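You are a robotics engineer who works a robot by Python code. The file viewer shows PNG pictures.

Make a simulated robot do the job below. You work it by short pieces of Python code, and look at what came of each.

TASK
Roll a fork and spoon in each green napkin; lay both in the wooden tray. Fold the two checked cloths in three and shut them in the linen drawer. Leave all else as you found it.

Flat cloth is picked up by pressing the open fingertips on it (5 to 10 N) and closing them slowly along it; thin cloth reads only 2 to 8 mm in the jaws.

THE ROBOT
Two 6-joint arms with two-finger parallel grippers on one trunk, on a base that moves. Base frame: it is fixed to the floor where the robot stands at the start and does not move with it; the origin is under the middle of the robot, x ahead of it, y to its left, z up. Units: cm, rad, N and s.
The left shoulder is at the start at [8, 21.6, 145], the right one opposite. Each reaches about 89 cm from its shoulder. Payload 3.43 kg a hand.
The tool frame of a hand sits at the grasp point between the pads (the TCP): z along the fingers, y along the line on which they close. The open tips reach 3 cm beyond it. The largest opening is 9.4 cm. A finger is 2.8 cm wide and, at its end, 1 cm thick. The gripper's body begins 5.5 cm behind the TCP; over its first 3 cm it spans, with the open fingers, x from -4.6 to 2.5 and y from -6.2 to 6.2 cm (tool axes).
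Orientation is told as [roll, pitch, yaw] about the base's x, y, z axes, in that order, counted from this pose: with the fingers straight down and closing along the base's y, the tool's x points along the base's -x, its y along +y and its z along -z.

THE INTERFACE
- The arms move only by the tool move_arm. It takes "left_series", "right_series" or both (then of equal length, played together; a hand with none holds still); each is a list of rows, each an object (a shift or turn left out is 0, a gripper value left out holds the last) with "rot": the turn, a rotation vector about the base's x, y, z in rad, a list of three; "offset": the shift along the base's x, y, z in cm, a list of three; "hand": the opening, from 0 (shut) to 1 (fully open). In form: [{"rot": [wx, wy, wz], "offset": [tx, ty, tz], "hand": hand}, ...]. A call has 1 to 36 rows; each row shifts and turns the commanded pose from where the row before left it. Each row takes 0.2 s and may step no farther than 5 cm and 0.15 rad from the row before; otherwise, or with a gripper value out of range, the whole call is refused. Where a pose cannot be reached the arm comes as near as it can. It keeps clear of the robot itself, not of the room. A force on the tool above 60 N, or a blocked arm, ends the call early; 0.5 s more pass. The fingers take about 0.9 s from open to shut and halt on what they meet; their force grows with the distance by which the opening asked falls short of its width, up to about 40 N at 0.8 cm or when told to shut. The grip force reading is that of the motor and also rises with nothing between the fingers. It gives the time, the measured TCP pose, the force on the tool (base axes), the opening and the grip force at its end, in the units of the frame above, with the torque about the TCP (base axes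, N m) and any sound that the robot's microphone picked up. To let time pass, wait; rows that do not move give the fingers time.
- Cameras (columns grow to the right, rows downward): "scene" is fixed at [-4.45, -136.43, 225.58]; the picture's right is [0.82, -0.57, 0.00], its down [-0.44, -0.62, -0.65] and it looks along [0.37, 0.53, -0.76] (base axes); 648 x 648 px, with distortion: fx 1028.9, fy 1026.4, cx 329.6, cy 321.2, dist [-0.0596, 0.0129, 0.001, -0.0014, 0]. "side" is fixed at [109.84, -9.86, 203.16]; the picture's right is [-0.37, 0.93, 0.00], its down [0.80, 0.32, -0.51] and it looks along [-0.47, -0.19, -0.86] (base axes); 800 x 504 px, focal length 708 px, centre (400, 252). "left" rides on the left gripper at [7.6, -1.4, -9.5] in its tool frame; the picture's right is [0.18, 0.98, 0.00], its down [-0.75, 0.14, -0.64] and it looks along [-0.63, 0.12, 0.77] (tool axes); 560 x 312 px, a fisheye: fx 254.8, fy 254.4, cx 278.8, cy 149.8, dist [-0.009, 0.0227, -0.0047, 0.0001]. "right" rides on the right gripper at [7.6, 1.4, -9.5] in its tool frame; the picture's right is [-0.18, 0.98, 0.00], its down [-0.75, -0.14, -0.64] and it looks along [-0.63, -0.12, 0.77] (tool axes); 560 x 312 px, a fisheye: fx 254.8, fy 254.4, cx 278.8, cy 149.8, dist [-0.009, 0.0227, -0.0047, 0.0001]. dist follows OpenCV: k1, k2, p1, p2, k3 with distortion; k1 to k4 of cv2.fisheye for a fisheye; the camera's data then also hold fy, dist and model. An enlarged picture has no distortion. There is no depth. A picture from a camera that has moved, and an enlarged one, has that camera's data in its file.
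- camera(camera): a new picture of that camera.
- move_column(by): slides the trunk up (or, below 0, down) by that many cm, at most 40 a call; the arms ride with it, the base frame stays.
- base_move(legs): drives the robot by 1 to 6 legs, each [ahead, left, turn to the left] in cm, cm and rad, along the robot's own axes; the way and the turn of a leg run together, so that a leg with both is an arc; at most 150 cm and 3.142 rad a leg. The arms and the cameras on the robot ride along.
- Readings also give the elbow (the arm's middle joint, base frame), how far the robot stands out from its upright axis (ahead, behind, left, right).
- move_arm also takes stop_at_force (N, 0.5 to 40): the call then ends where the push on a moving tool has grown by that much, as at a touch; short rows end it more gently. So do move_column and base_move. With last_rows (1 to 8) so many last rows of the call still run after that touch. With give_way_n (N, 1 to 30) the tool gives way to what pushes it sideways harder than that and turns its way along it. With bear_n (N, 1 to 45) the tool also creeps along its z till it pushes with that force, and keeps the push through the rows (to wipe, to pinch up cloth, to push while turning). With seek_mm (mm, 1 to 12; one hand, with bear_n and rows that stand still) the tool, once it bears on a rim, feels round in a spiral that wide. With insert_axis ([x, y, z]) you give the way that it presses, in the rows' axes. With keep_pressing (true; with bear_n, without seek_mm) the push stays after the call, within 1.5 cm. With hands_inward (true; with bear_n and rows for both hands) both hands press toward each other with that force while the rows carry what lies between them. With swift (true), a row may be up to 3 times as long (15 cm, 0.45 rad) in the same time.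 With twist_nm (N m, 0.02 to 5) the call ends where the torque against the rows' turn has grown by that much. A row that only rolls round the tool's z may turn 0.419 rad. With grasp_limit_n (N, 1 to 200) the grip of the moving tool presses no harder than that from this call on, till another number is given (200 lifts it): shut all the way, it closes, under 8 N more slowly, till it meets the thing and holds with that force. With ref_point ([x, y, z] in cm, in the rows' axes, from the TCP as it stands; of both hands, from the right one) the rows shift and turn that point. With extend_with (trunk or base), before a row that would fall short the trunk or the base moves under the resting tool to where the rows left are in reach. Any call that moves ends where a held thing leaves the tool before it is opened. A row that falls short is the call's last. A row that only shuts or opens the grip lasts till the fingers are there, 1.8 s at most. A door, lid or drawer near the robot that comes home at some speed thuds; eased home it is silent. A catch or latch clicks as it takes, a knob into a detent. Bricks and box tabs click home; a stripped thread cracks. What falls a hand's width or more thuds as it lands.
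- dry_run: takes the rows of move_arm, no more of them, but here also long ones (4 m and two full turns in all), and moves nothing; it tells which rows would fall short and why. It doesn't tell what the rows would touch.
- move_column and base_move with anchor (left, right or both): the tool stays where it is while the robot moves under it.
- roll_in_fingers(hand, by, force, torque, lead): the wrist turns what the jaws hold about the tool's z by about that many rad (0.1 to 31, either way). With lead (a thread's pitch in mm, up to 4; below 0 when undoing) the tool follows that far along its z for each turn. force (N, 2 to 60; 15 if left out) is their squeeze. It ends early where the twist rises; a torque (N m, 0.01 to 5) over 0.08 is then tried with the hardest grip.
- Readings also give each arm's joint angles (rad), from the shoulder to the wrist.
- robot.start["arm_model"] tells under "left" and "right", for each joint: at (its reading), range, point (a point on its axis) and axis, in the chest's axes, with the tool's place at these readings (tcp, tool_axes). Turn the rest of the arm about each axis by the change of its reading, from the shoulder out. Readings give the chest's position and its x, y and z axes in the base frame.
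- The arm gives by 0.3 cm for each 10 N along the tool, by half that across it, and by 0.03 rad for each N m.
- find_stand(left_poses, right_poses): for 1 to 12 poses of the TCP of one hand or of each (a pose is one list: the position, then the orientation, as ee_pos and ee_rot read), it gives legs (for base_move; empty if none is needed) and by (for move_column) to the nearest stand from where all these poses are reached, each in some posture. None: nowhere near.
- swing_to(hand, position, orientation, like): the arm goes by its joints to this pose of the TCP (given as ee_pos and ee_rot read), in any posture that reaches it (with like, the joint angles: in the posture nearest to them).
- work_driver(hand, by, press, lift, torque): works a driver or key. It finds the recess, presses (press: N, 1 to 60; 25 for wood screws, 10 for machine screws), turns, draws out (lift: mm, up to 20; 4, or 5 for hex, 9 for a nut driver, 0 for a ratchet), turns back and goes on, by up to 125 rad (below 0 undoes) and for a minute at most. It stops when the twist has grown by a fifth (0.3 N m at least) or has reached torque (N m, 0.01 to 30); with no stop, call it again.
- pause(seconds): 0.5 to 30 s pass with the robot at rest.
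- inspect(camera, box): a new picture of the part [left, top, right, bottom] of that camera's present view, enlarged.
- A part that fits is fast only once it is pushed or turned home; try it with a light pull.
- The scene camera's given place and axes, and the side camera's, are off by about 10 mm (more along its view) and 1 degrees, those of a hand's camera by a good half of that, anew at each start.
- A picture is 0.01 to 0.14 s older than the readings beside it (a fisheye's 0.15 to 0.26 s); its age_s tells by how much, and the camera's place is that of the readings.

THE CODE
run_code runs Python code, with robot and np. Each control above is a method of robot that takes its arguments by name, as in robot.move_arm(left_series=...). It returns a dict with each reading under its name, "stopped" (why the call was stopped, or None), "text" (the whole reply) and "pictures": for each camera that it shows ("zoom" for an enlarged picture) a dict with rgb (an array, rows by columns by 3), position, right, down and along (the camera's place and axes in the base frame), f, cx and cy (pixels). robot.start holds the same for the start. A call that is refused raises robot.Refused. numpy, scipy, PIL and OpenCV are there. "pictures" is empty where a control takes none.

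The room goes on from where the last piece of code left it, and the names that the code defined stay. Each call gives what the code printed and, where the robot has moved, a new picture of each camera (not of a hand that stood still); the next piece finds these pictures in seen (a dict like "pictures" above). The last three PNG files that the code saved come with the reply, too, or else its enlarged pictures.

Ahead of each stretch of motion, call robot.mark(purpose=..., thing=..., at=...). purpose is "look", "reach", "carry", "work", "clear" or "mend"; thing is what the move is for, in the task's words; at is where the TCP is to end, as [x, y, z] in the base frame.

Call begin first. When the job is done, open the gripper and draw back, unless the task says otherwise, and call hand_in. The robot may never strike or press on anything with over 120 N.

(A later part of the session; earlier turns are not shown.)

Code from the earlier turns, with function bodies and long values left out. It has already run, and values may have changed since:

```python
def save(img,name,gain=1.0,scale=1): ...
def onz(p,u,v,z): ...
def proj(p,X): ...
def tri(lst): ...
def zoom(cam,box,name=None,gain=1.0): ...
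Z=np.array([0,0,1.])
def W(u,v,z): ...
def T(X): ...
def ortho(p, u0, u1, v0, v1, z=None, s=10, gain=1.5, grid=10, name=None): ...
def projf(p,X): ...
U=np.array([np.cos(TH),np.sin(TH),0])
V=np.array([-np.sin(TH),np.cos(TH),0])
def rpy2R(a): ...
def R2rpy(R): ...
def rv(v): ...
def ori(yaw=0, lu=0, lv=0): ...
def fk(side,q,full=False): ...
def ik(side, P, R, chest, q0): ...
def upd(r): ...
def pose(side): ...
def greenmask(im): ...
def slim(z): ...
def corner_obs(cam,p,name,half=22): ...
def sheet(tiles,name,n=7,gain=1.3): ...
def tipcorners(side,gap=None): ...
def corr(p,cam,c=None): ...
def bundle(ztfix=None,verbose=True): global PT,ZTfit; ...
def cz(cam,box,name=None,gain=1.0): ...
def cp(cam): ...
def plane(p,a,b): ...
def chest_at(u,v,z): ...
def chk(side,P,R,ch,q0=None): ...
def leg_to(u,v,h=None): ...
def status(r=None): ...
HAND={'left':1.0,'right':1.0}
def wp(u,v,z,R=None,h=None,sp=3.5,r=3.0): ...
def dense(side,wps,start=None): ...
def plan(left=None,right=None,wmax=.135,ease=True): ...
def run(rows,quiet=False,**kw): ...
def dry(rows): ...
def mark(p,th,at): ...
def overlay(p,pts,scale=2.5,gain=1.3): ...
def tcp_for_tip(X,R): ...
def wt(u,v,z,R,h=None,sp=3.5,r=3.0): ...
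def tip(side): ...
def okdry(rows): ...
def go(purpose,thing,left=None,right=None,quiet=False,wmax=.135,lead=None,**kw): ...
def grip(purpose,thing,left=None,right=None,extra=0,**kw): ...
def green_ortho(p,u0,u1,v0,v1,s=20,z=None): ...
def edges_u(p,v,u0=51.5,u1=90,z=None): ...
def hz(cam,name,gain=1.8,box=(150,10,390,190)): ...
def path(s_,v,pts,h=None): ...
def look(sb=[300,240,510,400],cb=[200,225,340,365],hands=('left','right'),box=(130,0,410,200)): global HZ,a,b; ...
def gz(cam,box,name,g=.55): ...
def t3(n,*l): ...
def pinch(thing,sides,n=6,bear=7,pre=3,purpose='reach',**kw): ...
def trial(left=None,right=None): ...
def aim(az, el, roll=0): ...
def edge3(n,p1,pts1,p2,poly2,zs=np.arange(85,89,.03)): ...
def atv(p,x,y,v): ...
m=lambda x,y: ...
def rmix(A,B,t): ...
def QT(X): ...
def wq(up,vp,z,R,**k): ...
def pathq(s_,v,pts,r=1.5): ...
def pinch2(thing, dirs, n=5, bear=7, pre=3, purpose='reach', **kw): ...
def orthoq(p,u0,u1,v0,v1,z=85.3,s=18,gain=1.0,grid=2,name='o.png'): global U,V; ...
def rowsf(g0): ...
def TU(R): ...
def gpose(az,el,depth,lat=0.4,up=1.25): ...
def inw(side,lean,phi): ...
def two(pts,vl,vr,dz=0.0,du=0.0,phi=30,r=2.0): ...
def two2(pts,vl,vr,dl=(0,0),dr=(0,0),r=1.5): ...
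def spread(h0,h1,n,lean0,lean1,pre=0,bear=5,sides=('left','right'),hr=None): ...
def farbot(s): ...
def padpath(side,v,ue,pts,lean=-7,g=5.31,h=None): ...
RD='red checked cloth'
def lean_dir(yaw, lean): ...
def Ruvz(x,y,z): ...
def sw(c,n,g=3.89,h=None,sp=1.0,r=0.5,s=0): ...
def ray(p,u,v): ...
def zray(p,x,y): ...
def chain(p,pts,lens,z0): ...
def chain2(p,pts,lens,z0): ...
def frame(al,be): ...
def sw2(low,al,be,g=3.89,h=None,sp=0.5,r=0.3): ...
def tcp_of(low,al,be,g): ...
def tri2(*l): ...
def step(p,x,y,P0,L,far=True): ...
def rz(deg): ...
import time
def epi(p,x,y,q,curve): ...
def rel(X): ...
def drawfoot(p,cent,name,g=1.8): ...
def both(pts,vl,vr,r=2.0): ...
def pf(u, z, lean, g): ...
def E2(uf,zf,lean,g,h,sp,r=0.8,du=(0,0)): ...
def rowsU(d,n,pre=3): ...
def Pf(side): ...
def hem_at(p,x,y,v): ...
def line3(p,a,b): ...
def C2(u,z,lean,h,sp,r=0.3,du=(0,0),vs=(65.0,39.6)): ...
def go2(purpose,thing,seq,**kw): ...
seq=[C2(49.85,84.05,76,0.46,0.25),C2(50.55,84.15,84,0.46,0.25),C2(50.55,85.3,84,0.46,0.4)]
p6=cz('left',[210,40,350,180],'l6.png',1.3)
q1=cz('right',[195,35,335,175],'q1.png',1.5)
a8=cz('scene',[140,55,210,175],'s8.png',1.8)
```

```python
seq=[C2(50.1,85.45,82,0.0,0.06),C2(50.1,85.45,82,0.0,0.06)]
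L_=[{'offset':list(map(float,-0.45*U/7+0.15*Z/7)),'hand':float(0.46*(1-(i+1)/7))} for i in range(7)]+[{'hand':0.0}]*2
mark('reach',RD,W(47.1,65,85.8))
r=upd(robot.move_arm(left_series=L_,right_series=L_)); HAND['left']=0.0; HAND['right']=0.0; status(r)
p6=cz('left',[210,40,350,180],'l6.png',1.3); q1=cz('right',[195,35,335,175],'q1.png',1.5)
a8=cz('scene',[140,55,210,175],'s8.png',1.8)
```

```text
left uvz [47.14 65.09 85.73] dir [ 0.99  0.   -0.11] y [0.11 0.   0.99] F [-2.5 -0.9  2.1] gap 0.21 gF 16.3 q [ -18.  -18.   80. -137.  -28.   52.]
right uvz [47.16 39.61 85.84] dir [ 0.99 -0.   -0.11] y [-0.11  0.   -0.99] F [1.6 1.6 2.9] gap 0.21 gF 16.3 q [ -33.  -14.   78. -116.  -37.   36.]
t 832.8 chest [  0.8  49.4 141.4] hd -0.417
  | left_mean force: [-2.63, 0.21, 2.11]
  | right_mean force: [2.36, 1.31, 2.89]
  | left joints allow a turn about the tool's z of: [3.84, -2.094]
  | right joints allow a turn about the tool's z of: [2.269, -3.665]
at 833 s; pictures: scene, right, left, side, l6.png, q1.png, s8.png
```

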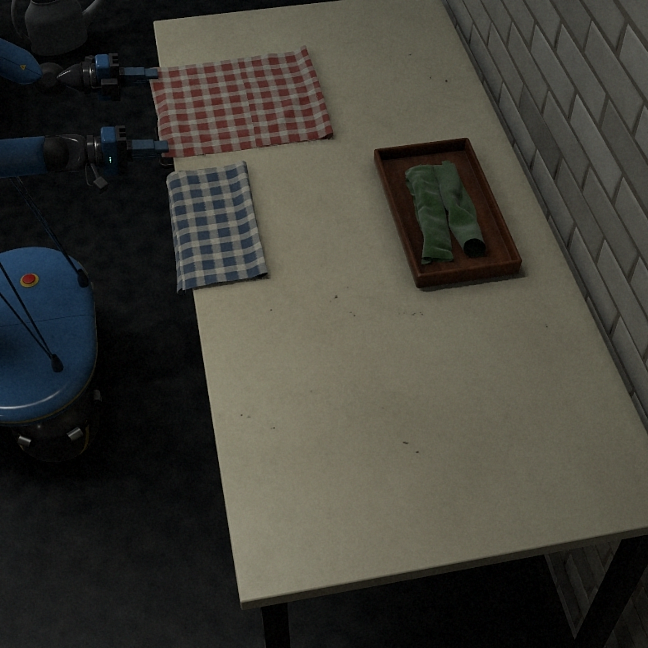

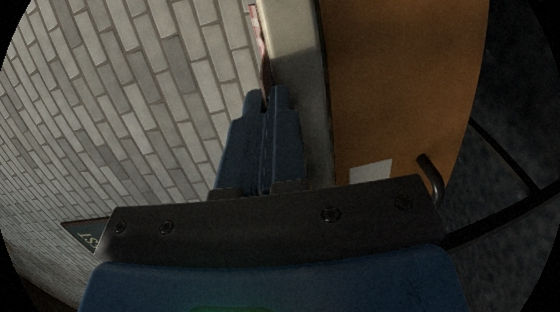

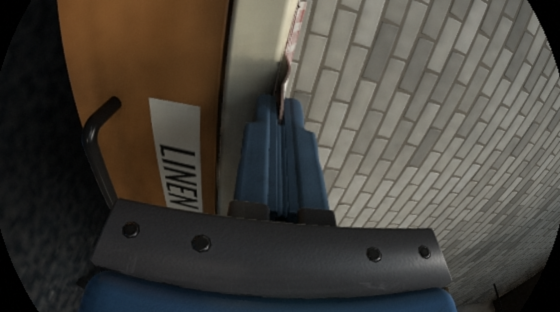

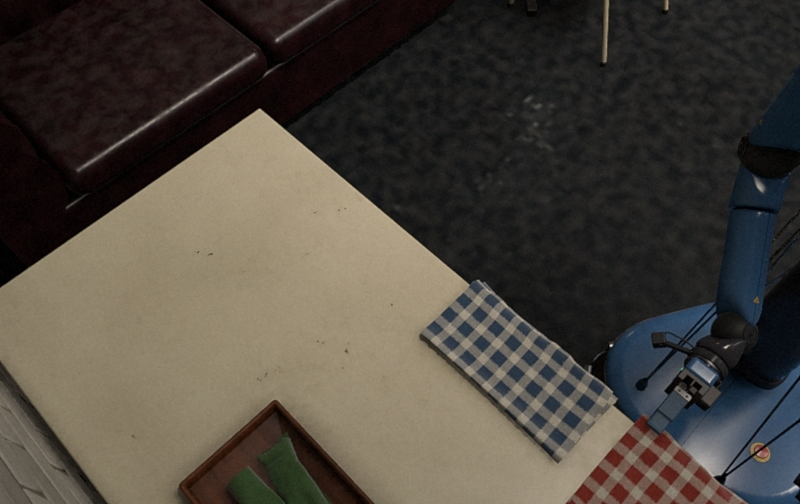

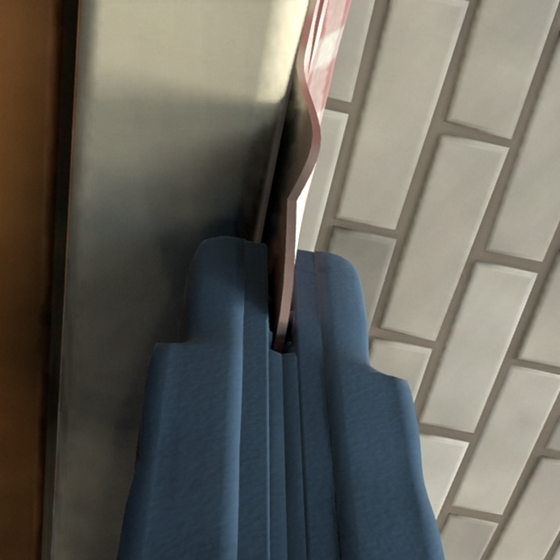

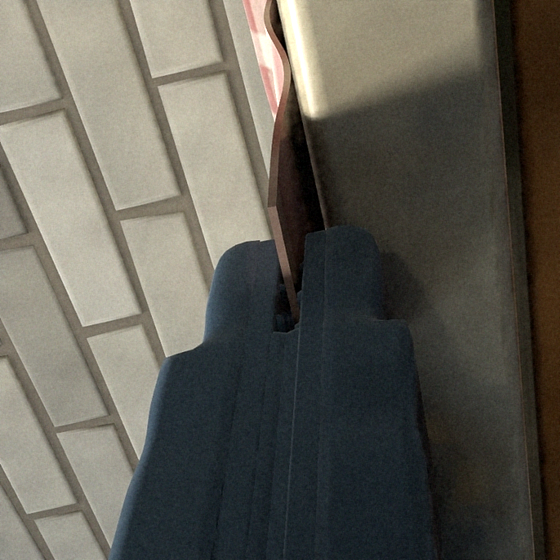

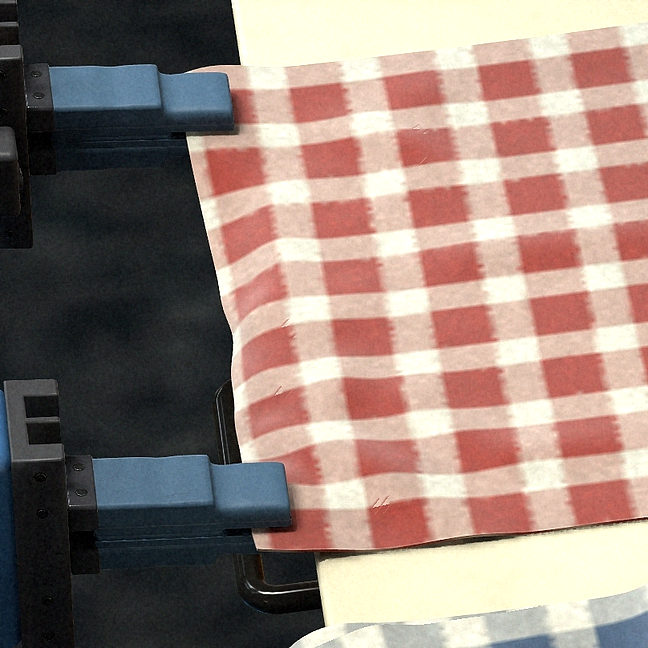

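```python
a9=cz('scene',[130,30,360,190])
seq=[C2(47.5,86.0,66,None,1.3,r=1),C2(43.5,86.7,49,None,1.5,r=1),C2(38.5,87.3,32,None,1.5,r=1),C2(33.6,87.8,19,None,1.3,r=1)]
print(trial([s[0] for s in seq],[s[1] for s in seq]))
r=go2('work',RD,seq)
time.sleep(0.5)
a9=cz('scene',[70,30,290,220],'s9.png',1.7)
```

```text
(13, 'every row is in reach')
left uvz [32.58 65.   90.68] dir [ 0.32 -0.   -0.95] y [ 0.95 -0.    0.32] F [ 0.6  0.7 -0.6] gap 0.21 gF 16.0 q [-19. -28. 129.  -6. -83. -71.]
right uvz [32.54 39.63 90.65] dir [ 0.33 -0.   -0.94] y [-0.94 -0.   -0.33] F [ 2.6  0.1 -0.4] gap 0.21 gF 16.3 q [-35. -23. 126. -11. -87. -56.]
t 836.2 chest [  0.8  49.4 141.4] hd -0.417
  | left joints allow a turn about the tool's z of: [1.745, -4.189]
  | right joints allow a turn about the tool's z of: [3.84, -1.92]
at 836 s; pictures: scene, right, left, side, s9.png
```

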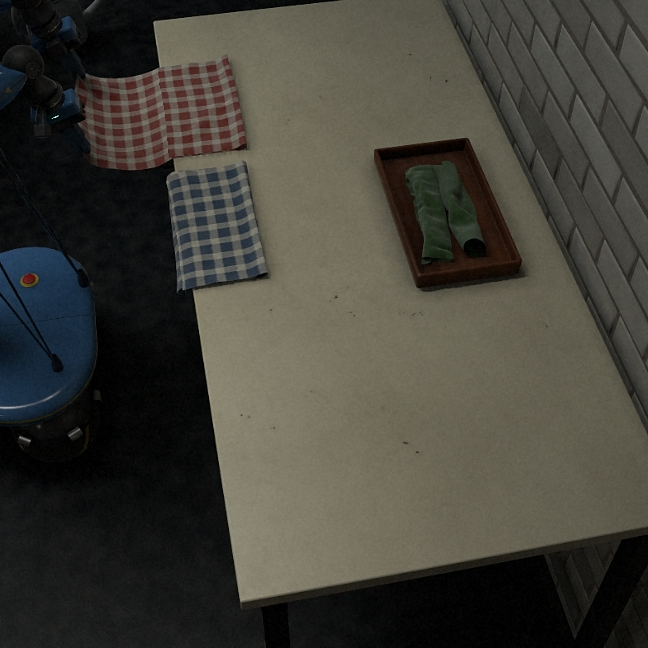

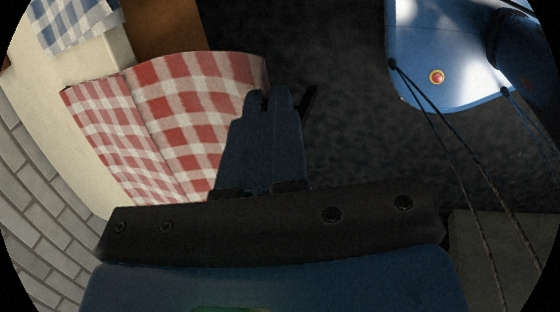

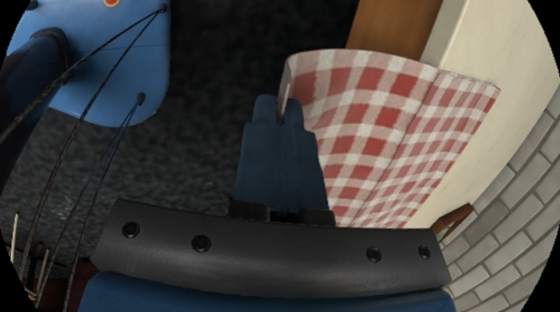

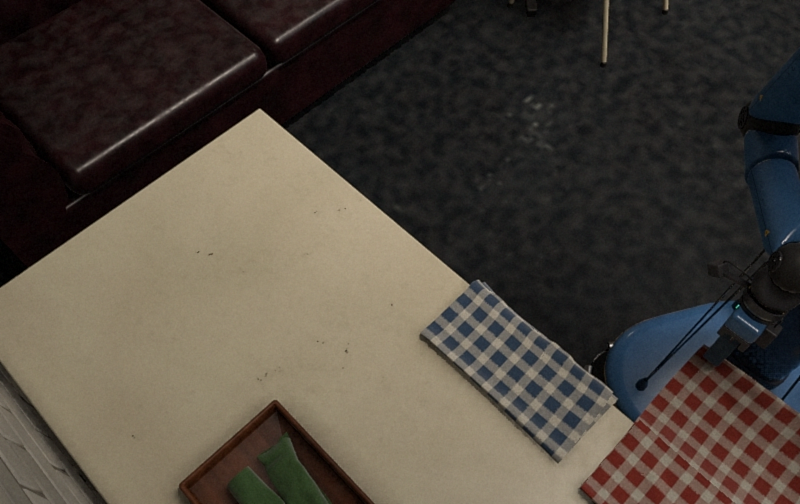

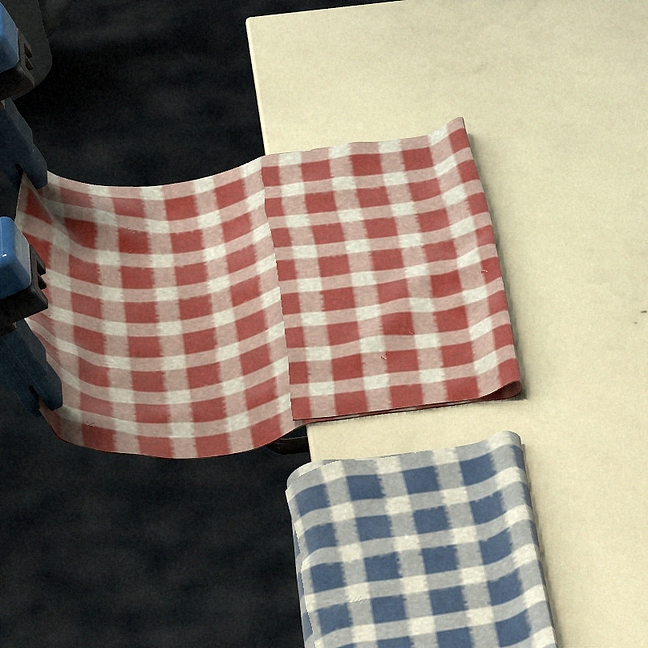

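```python
pl=cp('left'); pr=cp('right'); pc=cp('side')
t3('foldL',(a9,463,118),(pl,501,89)); t3('foldR',(a9,520,385),(pr,60,92),(pc,581,488))
t3('innerR',(a9,294,418),(pr,124,73)); t3('innerL',(a9,262,156),(pl,440,70))
q1=cz('right',[400,170,560,312],'q1.png',2.5)
for xy in [(452,210),(520,210),(448,250)]: print(xy,[T(onz(pr,*xy,z)).round(0) for z in (0,30,50)])
```

```text
foldL [66.2 68.6 86.2] [0.07, 0.07]
foldR [66.1 37.  86.1] [0.11, 0.08, 0.08]
innerR [50.  37.2 85. ] [0.23, 0.23]
innerL [50.6 68.3 85. ] [0.0, 0.0]
(452, 210) [array([-27., 160.,   0.]), array([-11., 122.,  30.]), array([ 0., 96., 50.])]
(520, 210) [array([-77., 156.,   0.]), array([-46., 119.,  30.]), array([-24.,  94.,  50.])]
(448, 250) [array([-43., 211.,   0.]), array([-21., 157.,  30.]), array([ -7., 121.,  50.])]
at 836 s; pictures: q1.png
```

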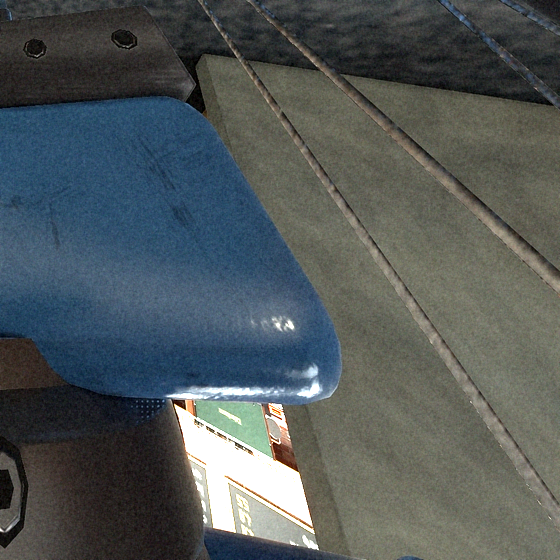

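```python
vs=(65.3,39.8)
seq=[C2(35.5,93.0,20,None,2.0,r=1.5),C2(39.8,98.0,22,None,2.0,r=1.5),C2(45,100.6,20,None,2.0,r=1.5),C2(49.8,101.0,16,None,2.0,r=1.5,vs=vs),C2(55,99.2,9,None,2.0,r=1.5,vs=vs),C2(59.3,95,1,None,1.8,r=1.5,vs=vs),C2(61.5,90.6,-6,None,1.5,r=1.5,vs=vs),C2(61.9,87.3,-9,None,1.0,vs=vs)]
print(trial([s[0] for s in seq],[s[1] for s in seq]))
r=go2('work',RD,seq)
time.sleep(0.5)
a9=cz('scene',[130,30,290,190],'s9.png',1.7)
```

```text
(26, 'every row is in reach')
left uvz [62.36 65.3  90.28] dir [-0.15 -0.   -0.99] y [ 0.99 -0.   -0.15] F [2.5 0.2 0. ] gap 0.21 gF 16.9 q [ -6.  38.  50.   1. -97. -84.]
right uvz [62.4  39.8  90.26] dir [-0.16  0.   -0.99] y [-0.99  0.    0.16] F [ 1.9 -0.3  0.4] gap 0.21 gF 17.1 q [-12.  41.  44.   2. -94. -78.]
t 841.9 chest [  0.8  49.4 141.4] hd -0.417
  | left joints allow a turn about the tool's z of: [1.396, -4.363]
  | right joints allow a turn about the tool's z of: [4.363, -1.571]
at 842 s; pictures: scene, right, left, side, s9.png
```

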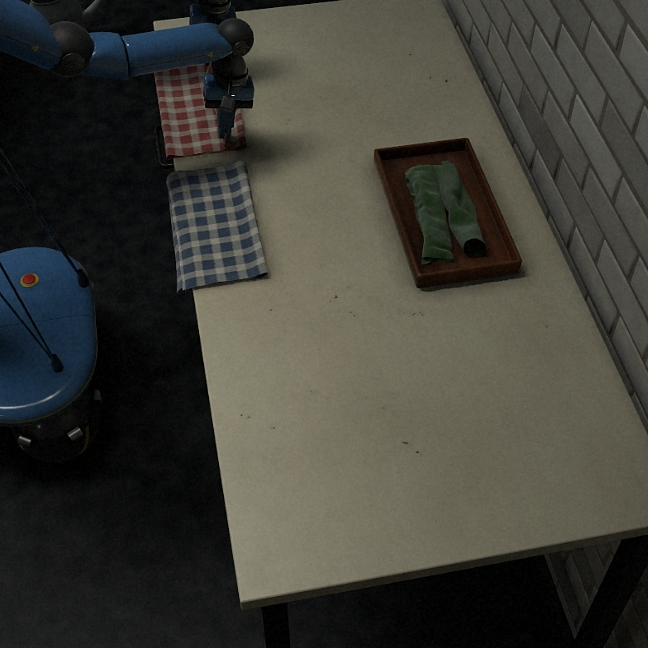

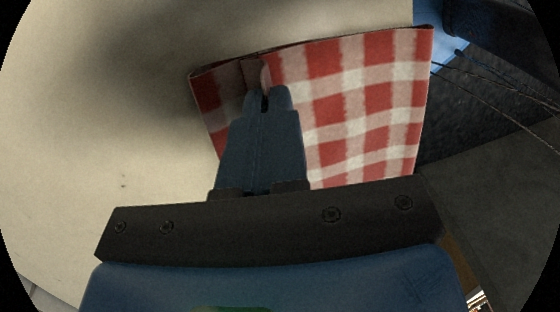

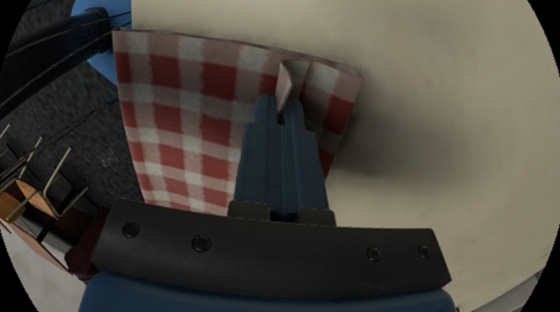

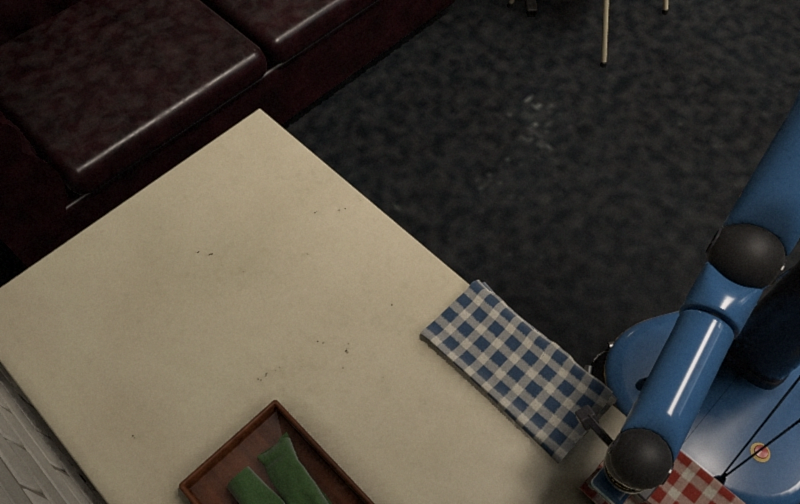

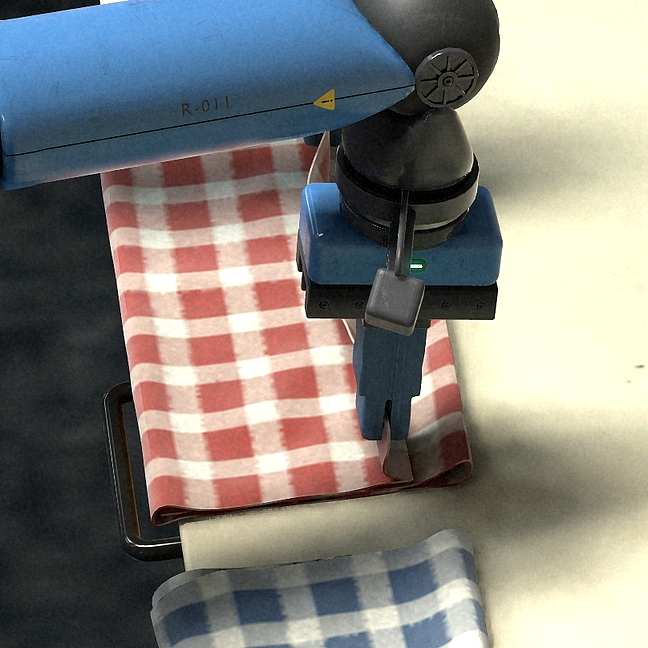

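```python
pl=cp('left'); pr=cp('right')
t3('nearR',(a9,154,518),(pr,434,26))
print('nearL',T(onz(pl,113,31,85.3)).round(1),'nearR',T(onz(pr,434,26,85.3)).round(1),'farL',T(onz(pl,362,72,86)).round(1),'farR',T(onz(pr,188,75,86)).round(1))
p6=cz('left',[240,35,380,175],'l6.png',1.6); q1=cz('right',[175,30,315,170],'q1.png',1.8)
a8=cz('scene',[200,95,260,165],'s8.png',2.0)
```

```text
nearR [49.6 36.7 85.5] [0.11, 0.11]
nearL [49.5 68.3 85.3] nearR [49.3 36.9 85.3] farL [66.  68.6 86. ] farR [66.2 36.8 86. ]
at 842 s; pictures: l6.png, q1.png, s8.png
```

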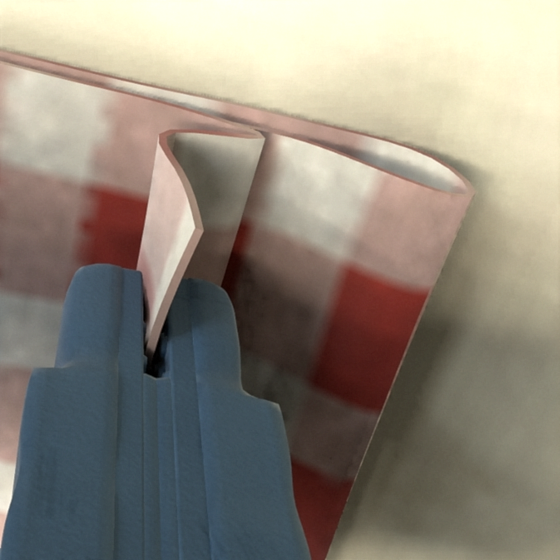

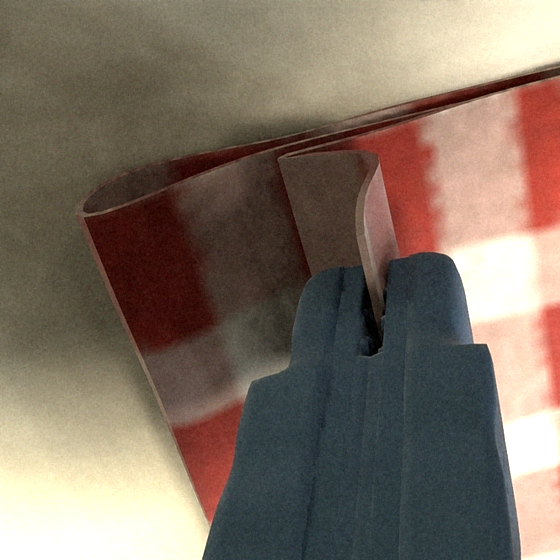

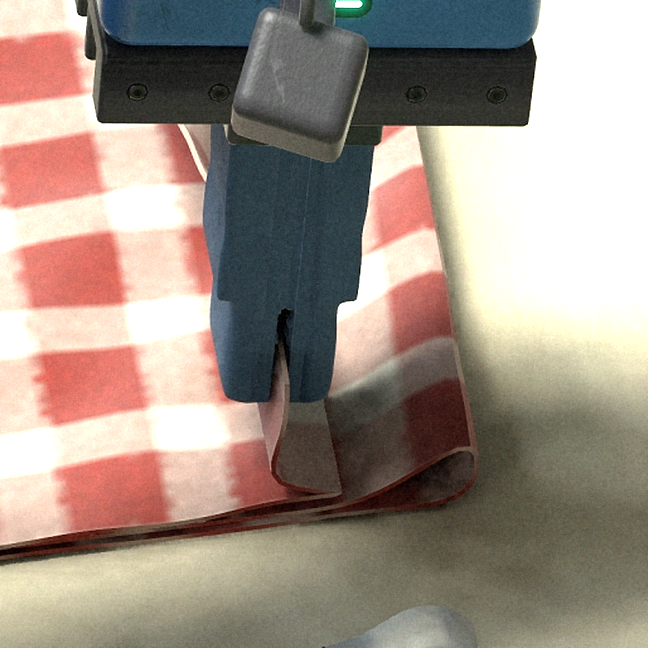

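```python
seq=[C2(63.2,88.1,-9,None,0.6,r=0.6,vs=(65.4,39.7)),C2(65.1,87.7,-9,None,0.6,vs=(65.4,39.7))]
r=go2('work',RD,seq)
time.sleep(0.3)
p6=cz('left',[200,20,380,200],'l6.png',1.5); q1=cz('right',[175,20,355,200],'q1.png',1.7)
a8=cz('scene',[150,45,280,175],'s8.png',1.8)
```

```text
left uvz [65.58 65.43 90.64] dir [-0.16 -0.   -0.99] y [ 0.99  0.   -0.16] F [ 1.8 -0.2 -0.4] gap 0.21 gF 16.9 q [ -5.  50.  29.   1. -88. -85.]
right uvz [65.59 39.69 90.61] dir [-0.15  0.   -0.99] y [-0.99  0.    0.15] F [ 0.7 -1.6  0.8] gap 0.21 gF 16.8 q [-11.  56.  15.   2. -80. -79.]
t 843.8 chest [  0.8  49.4 141.4] hd -0.417
  | left joints allow a turn about the tool's z of: [1.396, -4.363]
  | right joints allow a turn about the tool's z of: [4.363, -1.571]
at 844 s; pictures: scene, right, left, side, l6.png, q1.png, s8.png
```

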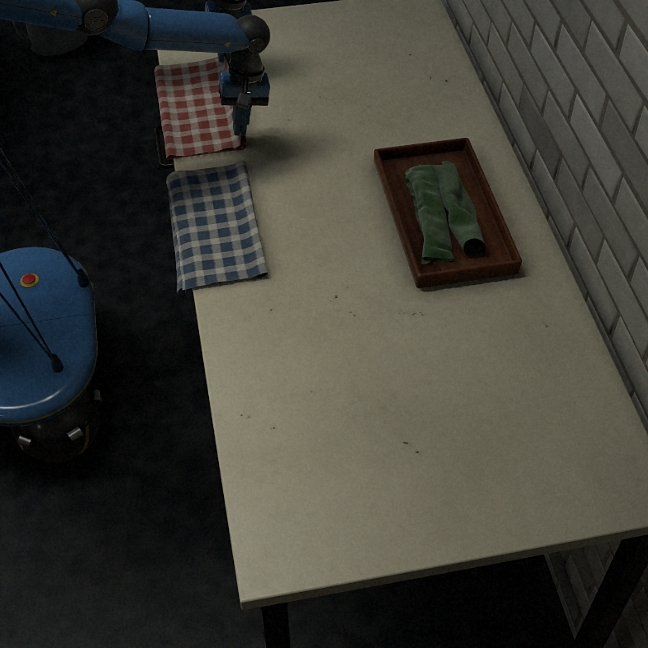

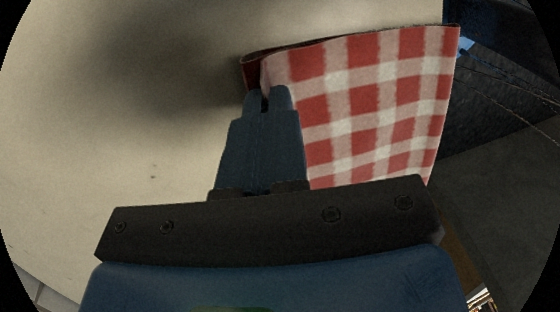

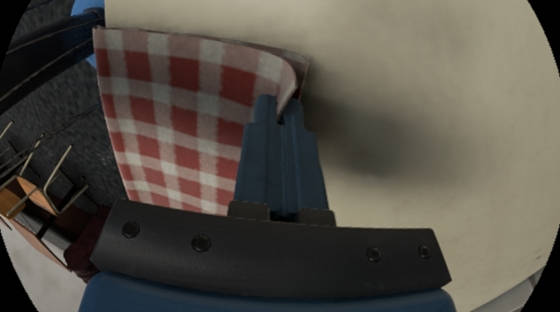

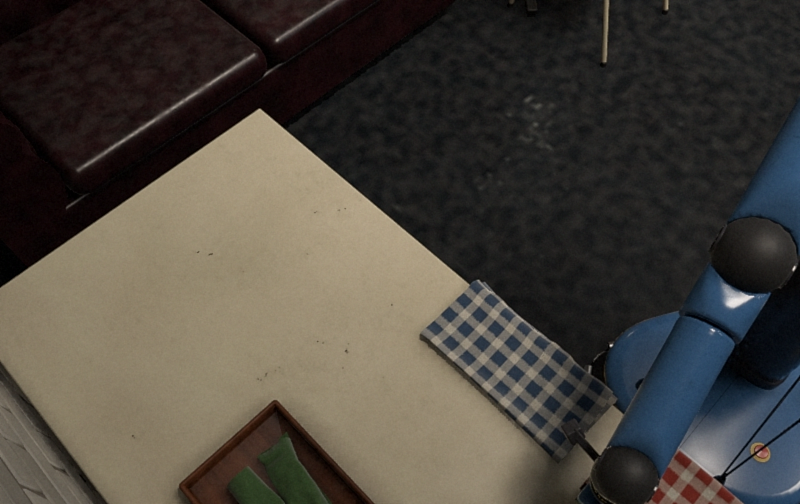

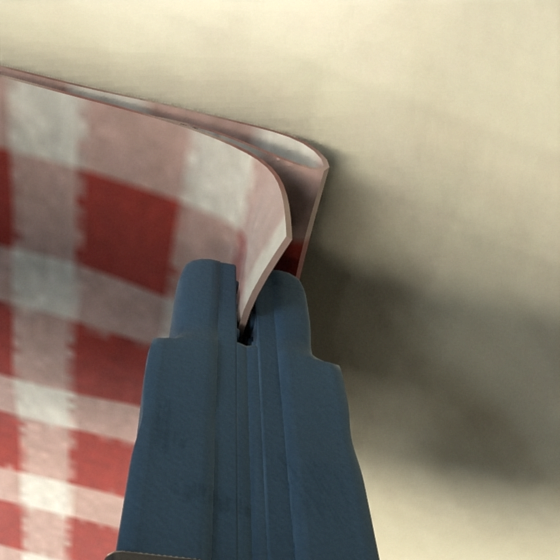

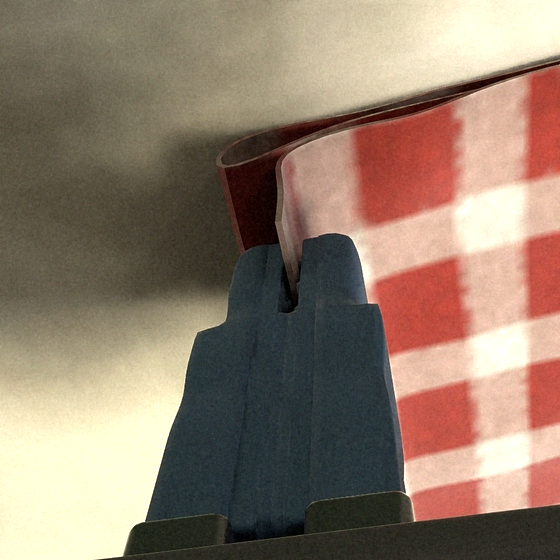

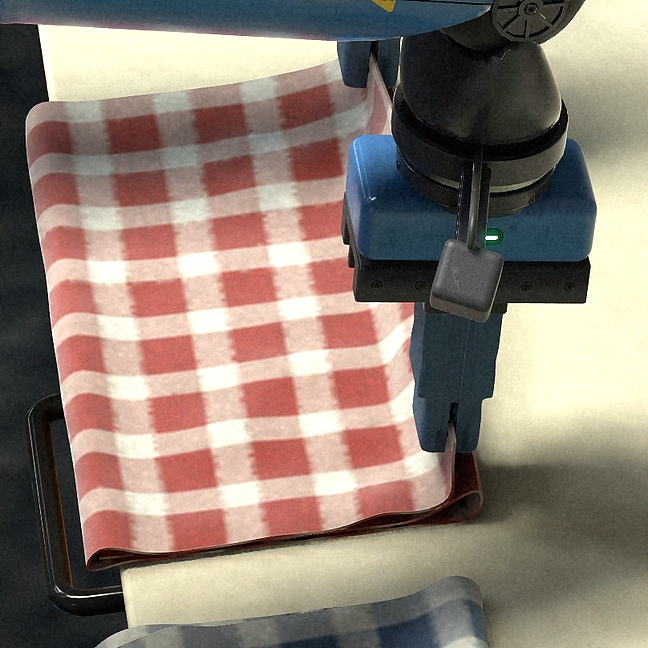

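```python
vs=(65.4,39.7)
seq=[C2(66.0,87.8,-6,0.2,0.3,r=0.2,vs=vs),C2(68.0,88.2,0,0.36,0.6,r=0.6,vs=vs),C2(68.8,90.5,6,0.36,1.2,r=1,vs=vs),C2(66.5,94,14,0.36,2.0,vs=vs)]
print(trial([s[0] for s in seq],[s[1] for s in seq]))
r=go2('clear',RD,seq)
time.sleep(1)
a8=cz('scene',[140,45,280,185],'s8.png',1.8)
```

```text
(11, 'every row is in reach')
left uvz [65.78 65.38 96.92] dir [ 0.24  0.01 -0.97] y [0.97 0.   0.24] F [ 1.7  1.5 -0.8] gap 3.29 gF 0.1 q [ -6.  29.  77.  -2. -92. -84.]
right uvz [65.75 39.75 96.92] dir [ 0.24 -0.   -0.97] y [-0.97  0.   -0.24] F [1.9 1.5 1.3] gap 3.29 gF 0.0 q [-13.  31.  74.  -3. -91. -77.]
t 846.4 chest [  0.8  49.4 141.4] hd -0.417
  | left joints allow a turn about the tool's z of: [1.396, -4.363]
  | right joints allow a turn about the tool's z of: [4.363, -1.571]
at 846 s; pictures: scene, right, left, side, s8.png
```

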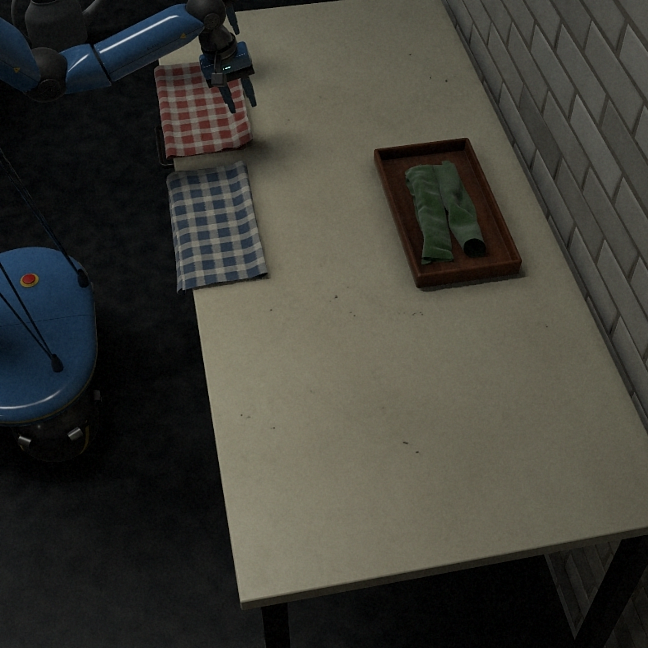

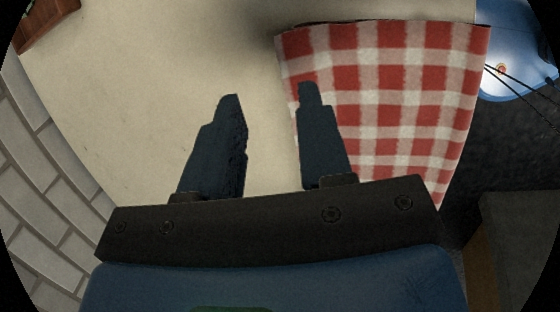

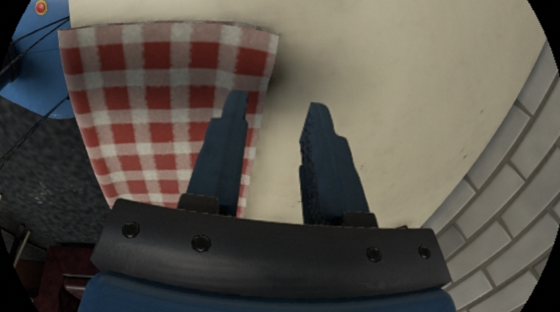

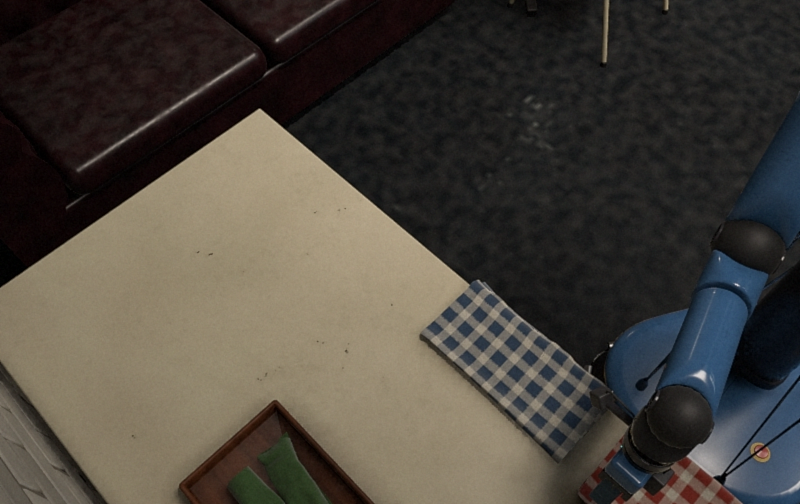

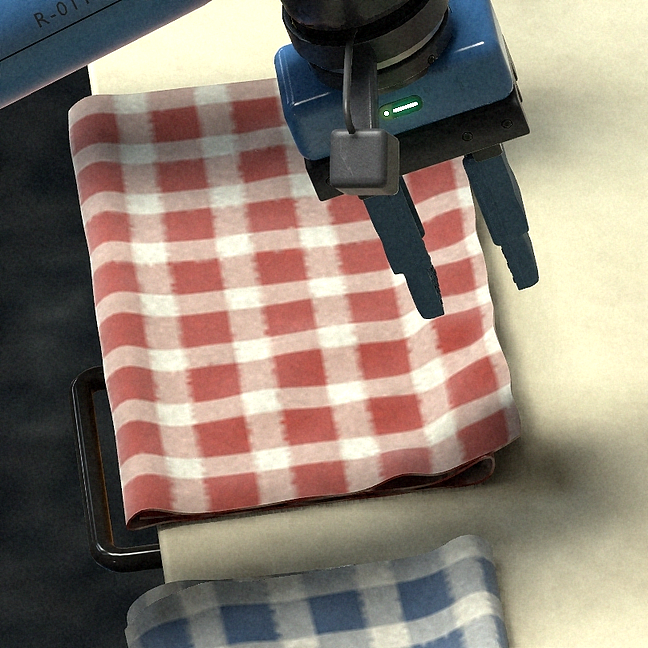

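```python
def cam_at(side,P,R):
    p=cp(side); P0,R0=pose(side); Tm=R@R0.T; q=dict(p)
    q['position']=P+Tm@(np.array(p['position'])-P0)
    for k in ('right','down','along'): q[k]=Tm@np.array(p[k])
    return q
cl=cam_at('left',W(47.14,65.09,85.73),ori(-90,83.7)); cr=cam_at('right',W(47.16,39.61,85.84),ori(90,83.7))
cl2=cam_at('left',W(47.07,64.99,84.73),ori(-90,39.0)); cr2=cam_at('right',W(46.97,39.65,84.73),ori(90,39.0))
cl3=cam_at('left',W(46.99,65.03,84.86),ori(-90,65.3)); cr3=cam_at('right',W(47.1,39.56,84.92),ori(90,65.3))
t3('left post foot',(cl,114,103),(cl2,232,78),(cl3,168,87))
t3('left bend',(cl,88,135),(cl3,139,106),(a8,80,380))
t3('right post foot',(cr,423,161),(cr2,324,131),(cl2,222,182),(cr3,380,143))
t3('right bend',(cr,437,187),(cl2,197,191),(a8,103,557))
def onu(p,x,y,u_):
    o,d=ray(p,x,y); t=(u_-T(o)[0])/(d@U); return T(o+t*d).round(1)
for uf in (51.7,52.2):
    print(uf,'bottom edge L',onu(cl,55,0,uf),onu(cl,78,150,uf),'R',onu(cr,490,0,uf),onu(cr,470,130,uf),'top L',onu(cl,232,0,uf),'label',onu(cl,150,98,uf),onu(cl,200,106,uf),onu(cr,392,160,uf))
print('near fold',T(onz(cp('left'),58,31,85.3)).round(1),T(onz(cp('right'),491,26,85.3)).round(1))
```

```text
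left post foot [52.1 62.4 72.8] [0.04, 0.09, 0.08]
left bend [48.2 62.3 73.2] [0.13, 0.23, 0.09]
right post foot [51.7 48.6 72.9] [0.13, 0.15, 0.03, 0.0]
right bend [48.2 48.9 73.1] [0.25, 0.14, 0.16]
51.7 bottom edge L [51.7 70.7 68.1] [51.7 56.  66.3] R [51.7 34.3 68.3] [51.7 46.4 67.6] top L [51.7 70.7 81.9] label [51.7 63.6 76.6] [51.7 63.7 80.4] [51.7 47.6 76.4]
52.2 bottom edge L [52.2 70.6 67.5] [52.2 55.4 65.6] R [52.2 34.4 67.7] [52.2 46.9 67. ] top L [52.2 70.7 81.7] label [52.2 63.3 76.2] [52.2 63.4 80.2] [52.2 48.2 76.1]
near fold [50.  68.3 85.3] [49.8 36.8 85.3]
at 846 s; pictures: none, as the robot has not moved
```

```python
KP=[('H0','left',49.3,55.5,71.8,42),('H1','left',19,55.5,71.8,32),('R0l','left',50.7,65,85.3,78),('R0r','right',50.7,40,85.3,78),('R1l','left',45,66,103,40),('R1r','right',45,42,103,40),
('R2l','left',31,67,71.5,5),('R2r','right',31,43,71.5,5),('B0l','left',50.3,28,84.3,78),('B0r','right',50.3,4,84.3,78),('B1l','left',45,28,103,40)]
print('          '+'  '.join('%9s'%k[0] for k in KP))
for bu,bv,tz in [(-16,36,141),(-16,36,133),(-16,36,128),(-16,42,133),(-12,36,133),(-12,36,137)]:
    c_=chest_at(bu,bv,tz); out=[]
    for n,s,u_,v_,z_,ln in KP:
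        R=ori(-90 if s=='left' else 90,ln); q,e,_=chk(s,W(u_,v_,z_)-3*R[:,2],R,c_); out.append('%3.1f/%3d/%4d'%(e,q[2],q[4]))
    print(bu,bv,tz,' '.join(out))
def tcp_pose(s,u_,v_,z_,ln):
    R=ori(-90 if s=='left' else 90,ln); return W(u_,v_,z_)-3*R[:,2],R
```

```text
H0         H1        R0l        R0r        R1l        R1r        R2l        R2r        B0l        B0r        B1l
-16 36 141 0.0/ 40/ -18 0.0/ 95/ -36 0.0/ 60/  15 0.0/ 34/ -38 0.0/113/ -85 0.0/ 96/ -85 0.0/ 71/ -73 0.0/ 45/ -66 0.8/ 12/ -44 0.0/ 56/  20 0.0/ 93/ -85
-16 36 133 0.0/ 69/ -38 0.0/113/ -49 0.0/ 82/ -13 0.0/ 65/ -35 0.0/120/ -99 0.0/103/ -96 0.0/ 89/ -88 0.0/ 69/ -84 0.0/ 56/ -39 0.0/ 79/ -17 0.0/100/ -96
-16 36 128 0.0/ 80/ -48 0.0/123/ -58 0.0/ 92/ -19 0.0/ 77/ -37 0.0/122/-107 0.0/105/-103 0.0/ 97/ -97 0.0/ 79/ -93 0.0/ 69/ -41 0.0/ 90/ -21 0.0/102/-102
-16 42 133 0.0/ 67/ -39 0.0/112/ -55 0.0/ 83/  -7 0.0/ 73/ -29 0.0/122/ -99 0.0/110/ -98 0.0/ 91/ -88 0.0/ 78/ -86 0.0/ 39/ -44 0.0/ 75/  25 0.0/ 90/ -94
-12 36 133 0.0/ 78/ -40 0.0/116/ -46 0.0/ 89/ -15 0.0/ 73/ -39 0.0/127/-102 0.0/110/-100 0.0/ 96/ -89 0.0/ 77/ -86 0.0/ 65/ -42 0.0/ 86/ -19 0.0/107/-100
-12 36 137 0.0/ 67/ -32 0.0/107/ -40 0.0/ 80/  13 0.0/ 62/ -38 0.0/124/ -94 0.0/107/ -94 0.0/ 88/ -81 0.0/ 68/ -78 0.0/ 52/ -42 0.0/ 76/  18 0.0/104/ -94
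at 846 s; pictures: none, as the robot has not moved
```

```python
DR='linen drawer'
mark('reach',DR,W(47.3,55.5,74))
r=upd(robot.base_move(legs=[leg_to(-15,36)])); status(r)
Lw=[wt(44,54,92.5,ori(-90,28),h=0.36,sp=3.5),wt(39.5,55.5,87,ori(-90,43),h=0.36,sp=3)]
Rw=[wt(45,29,97.5,ori(90,28),sp=3.5),wt(41,31,101,ori(90,38),sp=3)]
r=go('reach',DR,left=Lw,right=Rw,quiet=True)
r=upd(robot.move_column(by=-8.4)); status(r)
p6=cz('left',[160,30,400,200],'l6.png',1.7)
a8=cz('scene',[60,60,220,220],'s8.png',2.2)
```

```text
left uvz [49.83 51.7  97.  ] dir [ 0.24  0.01 -0.97] y [0.97 0.   0.24] F [ 1.2 -0.5  0.4] gap 3.29 gF 0.1 q [ -6.  29.  77.  -2. -92. -84.]
right uvz [49.9  26.03 96.97] dir [ 0.24 -0.   -0.97] y [-0.97  0.   -0.24] F [0.6 1.3 0.4] gap 3.29 gF 0.1 q [-13.  31.  74.  -3. -91. -78.]
t 848.7 chest [-15.2  35.5 141.4] hd -0.412
left uvz [37.51 55.65 80.78] dir [ 0.68 -0.01 -0.73] y [ 0.73 -0.    0.68] F [-0.5 -1.   2. ] gap 3.29 gF 0.0 q [ -3.  -8. 103.  -2. -52. -87.]
right uvz [39.25 31.07 95.01] dir [ 0.61 -0.   -0.79] y [-0.79  0.   -0.61] F [1.5 2.2 1.3] gap 3.29 gF 0.1 q [-27.   8. 114. -16. -87. -67.]
t 852.0 chest [-15.   35.7 133. ] hd -0.412
at 852 s; pictures: scene, right, left, side, l6.png, s8.png
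```

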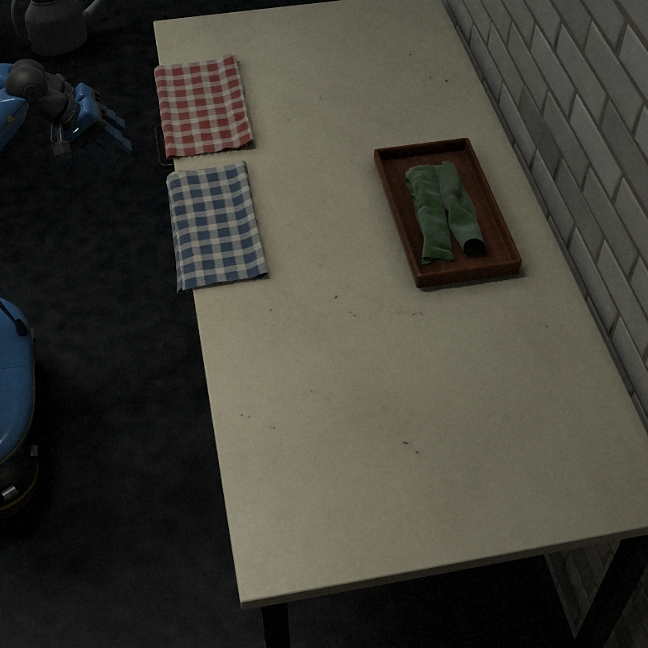

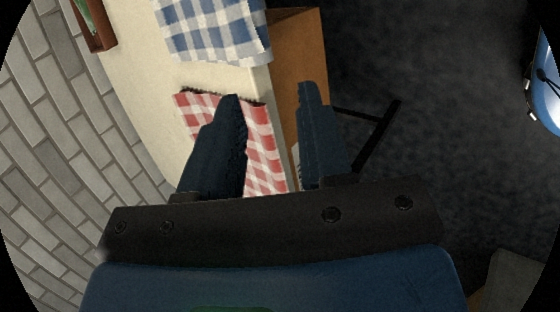

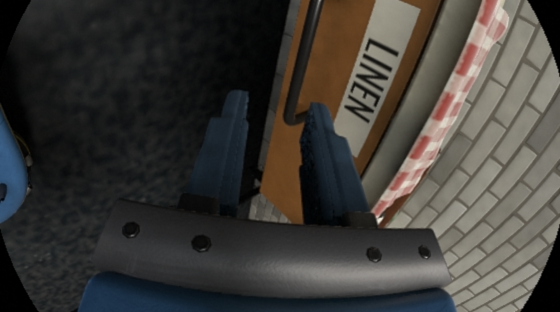

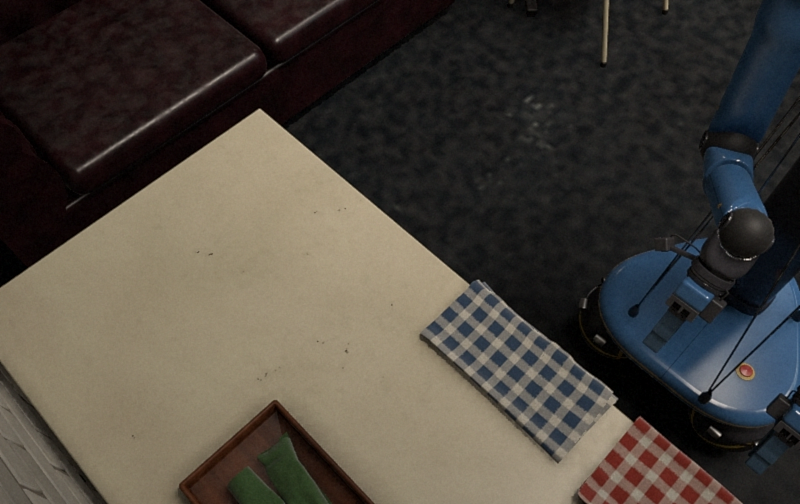

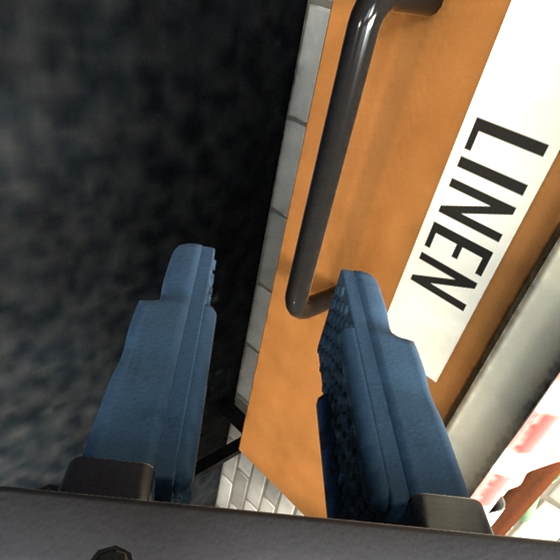

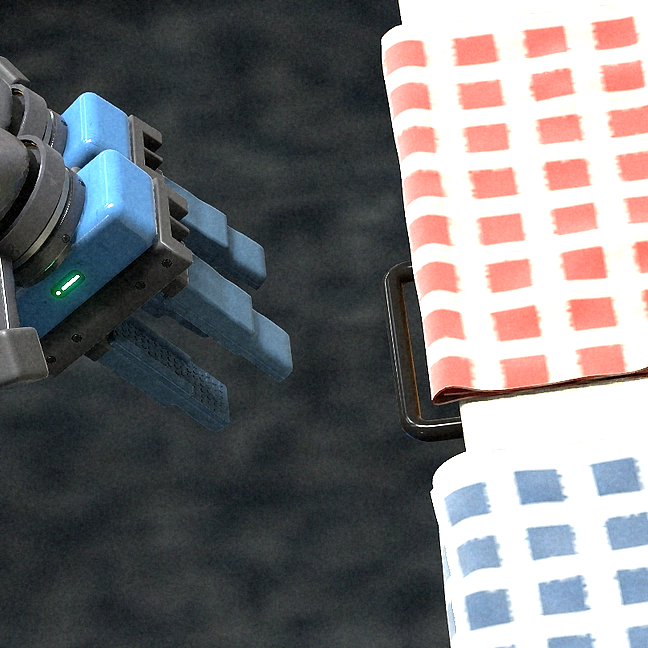

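```python
def line_isect(l1,l2,v_):
    (n1,c1),(n2,c2)=l1,l2
    A=np.array([n1,n2,V]); b=np.array([c1,c2,W(0,v_,0)@V]); return T(np.linalg.solve(A,b)).round(2)
lb=line3(p6,(365,20),(297,295)); sb_=line3(a8,(394,290),(410,410))
print('bar',line_isect(lb,sb_,51),line_isect(lb,sb_,60))
e1=line3(p6,(334,100),(298,240)); e2=line3(p6,(356,105),(319,245))
o=T(p6['position']); X=line_isect(lb,sb_,56); print('dia',abs(e1[0]@W(*X)-e1[1])+abs(e2[0]@W(*X)-e2[1]))
pr=cp('right'); pl=cp('left')
t3('front RB',(p6,241,451),(pr,319,8))
t3('label RB',(p6,388,312),(cr,392,160))
```

```text
bar [48.12 51.   72.96] [48.13 60.   72.92]
dia 0.9527815869237202
front RB [51.8 29.9 68.2] [0.08, 0.08]
label RB [52.8 48.8 75.8] [0.02, 0.02]
at 852 s; pictures: none, as the robot has not moved
```

```python
Rd=ori(-90,43); dz_=np.array([np.sin(np.radians(43)),0,-np.cos(np.radians(43))]); Bc=np.array([48.13,55.5,72.95])
r=go('reach',DR,left=[wt(*(Bc-3*dz_),Rd,h=0.28,sp=2.0,r=1.5),wt(*(Bc+1.4*dz_),Rd,h=0.28,sp=1.0)],quiet=True)
r=upd(robot.move_arm(left_series=[{'hand':0.0}],grasp_limit_n=200)); HAND['left']=0.0; status(r)
p6=cz('left',[190,30,370,200],'l6.png',1.7)
rows=[{'offset':list(map(float,-U*3.0))}]*11
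print(robot.dry_run(left_series=rows)['text'][:400])
```

```text
left uvz [47.12 55.44 74.08] dir [ 0.68  0.01 -0.73] y [0.73 0.01 0.68] F [0.1 0.3 2.7] gap 1.17 gF 39.7 q [ -3.   9.  71.  -3. -38. -85.]
right uvz [39.29 31.06 94.94] dir [ 0.61 -0.   -0.79] y [-0.79  0.   -0.61] F [1.8 2.  1.3] gap 3.29 gF 0.0 q [-27.   8. 114. -16. -87. -67.]
t 855.1 chest [-15.   35.7 133. ] hd -0.412
  | left_mean force: [-0.16, 0.58, 2.22]
  | right_mean force: [2.38, 1.11, 1.4]
  | left joints allow a turn about the tool's z of: [1.396, -4.363]
every row is in reach
at 855 s; pictures: scene, left, side, l6.png
```

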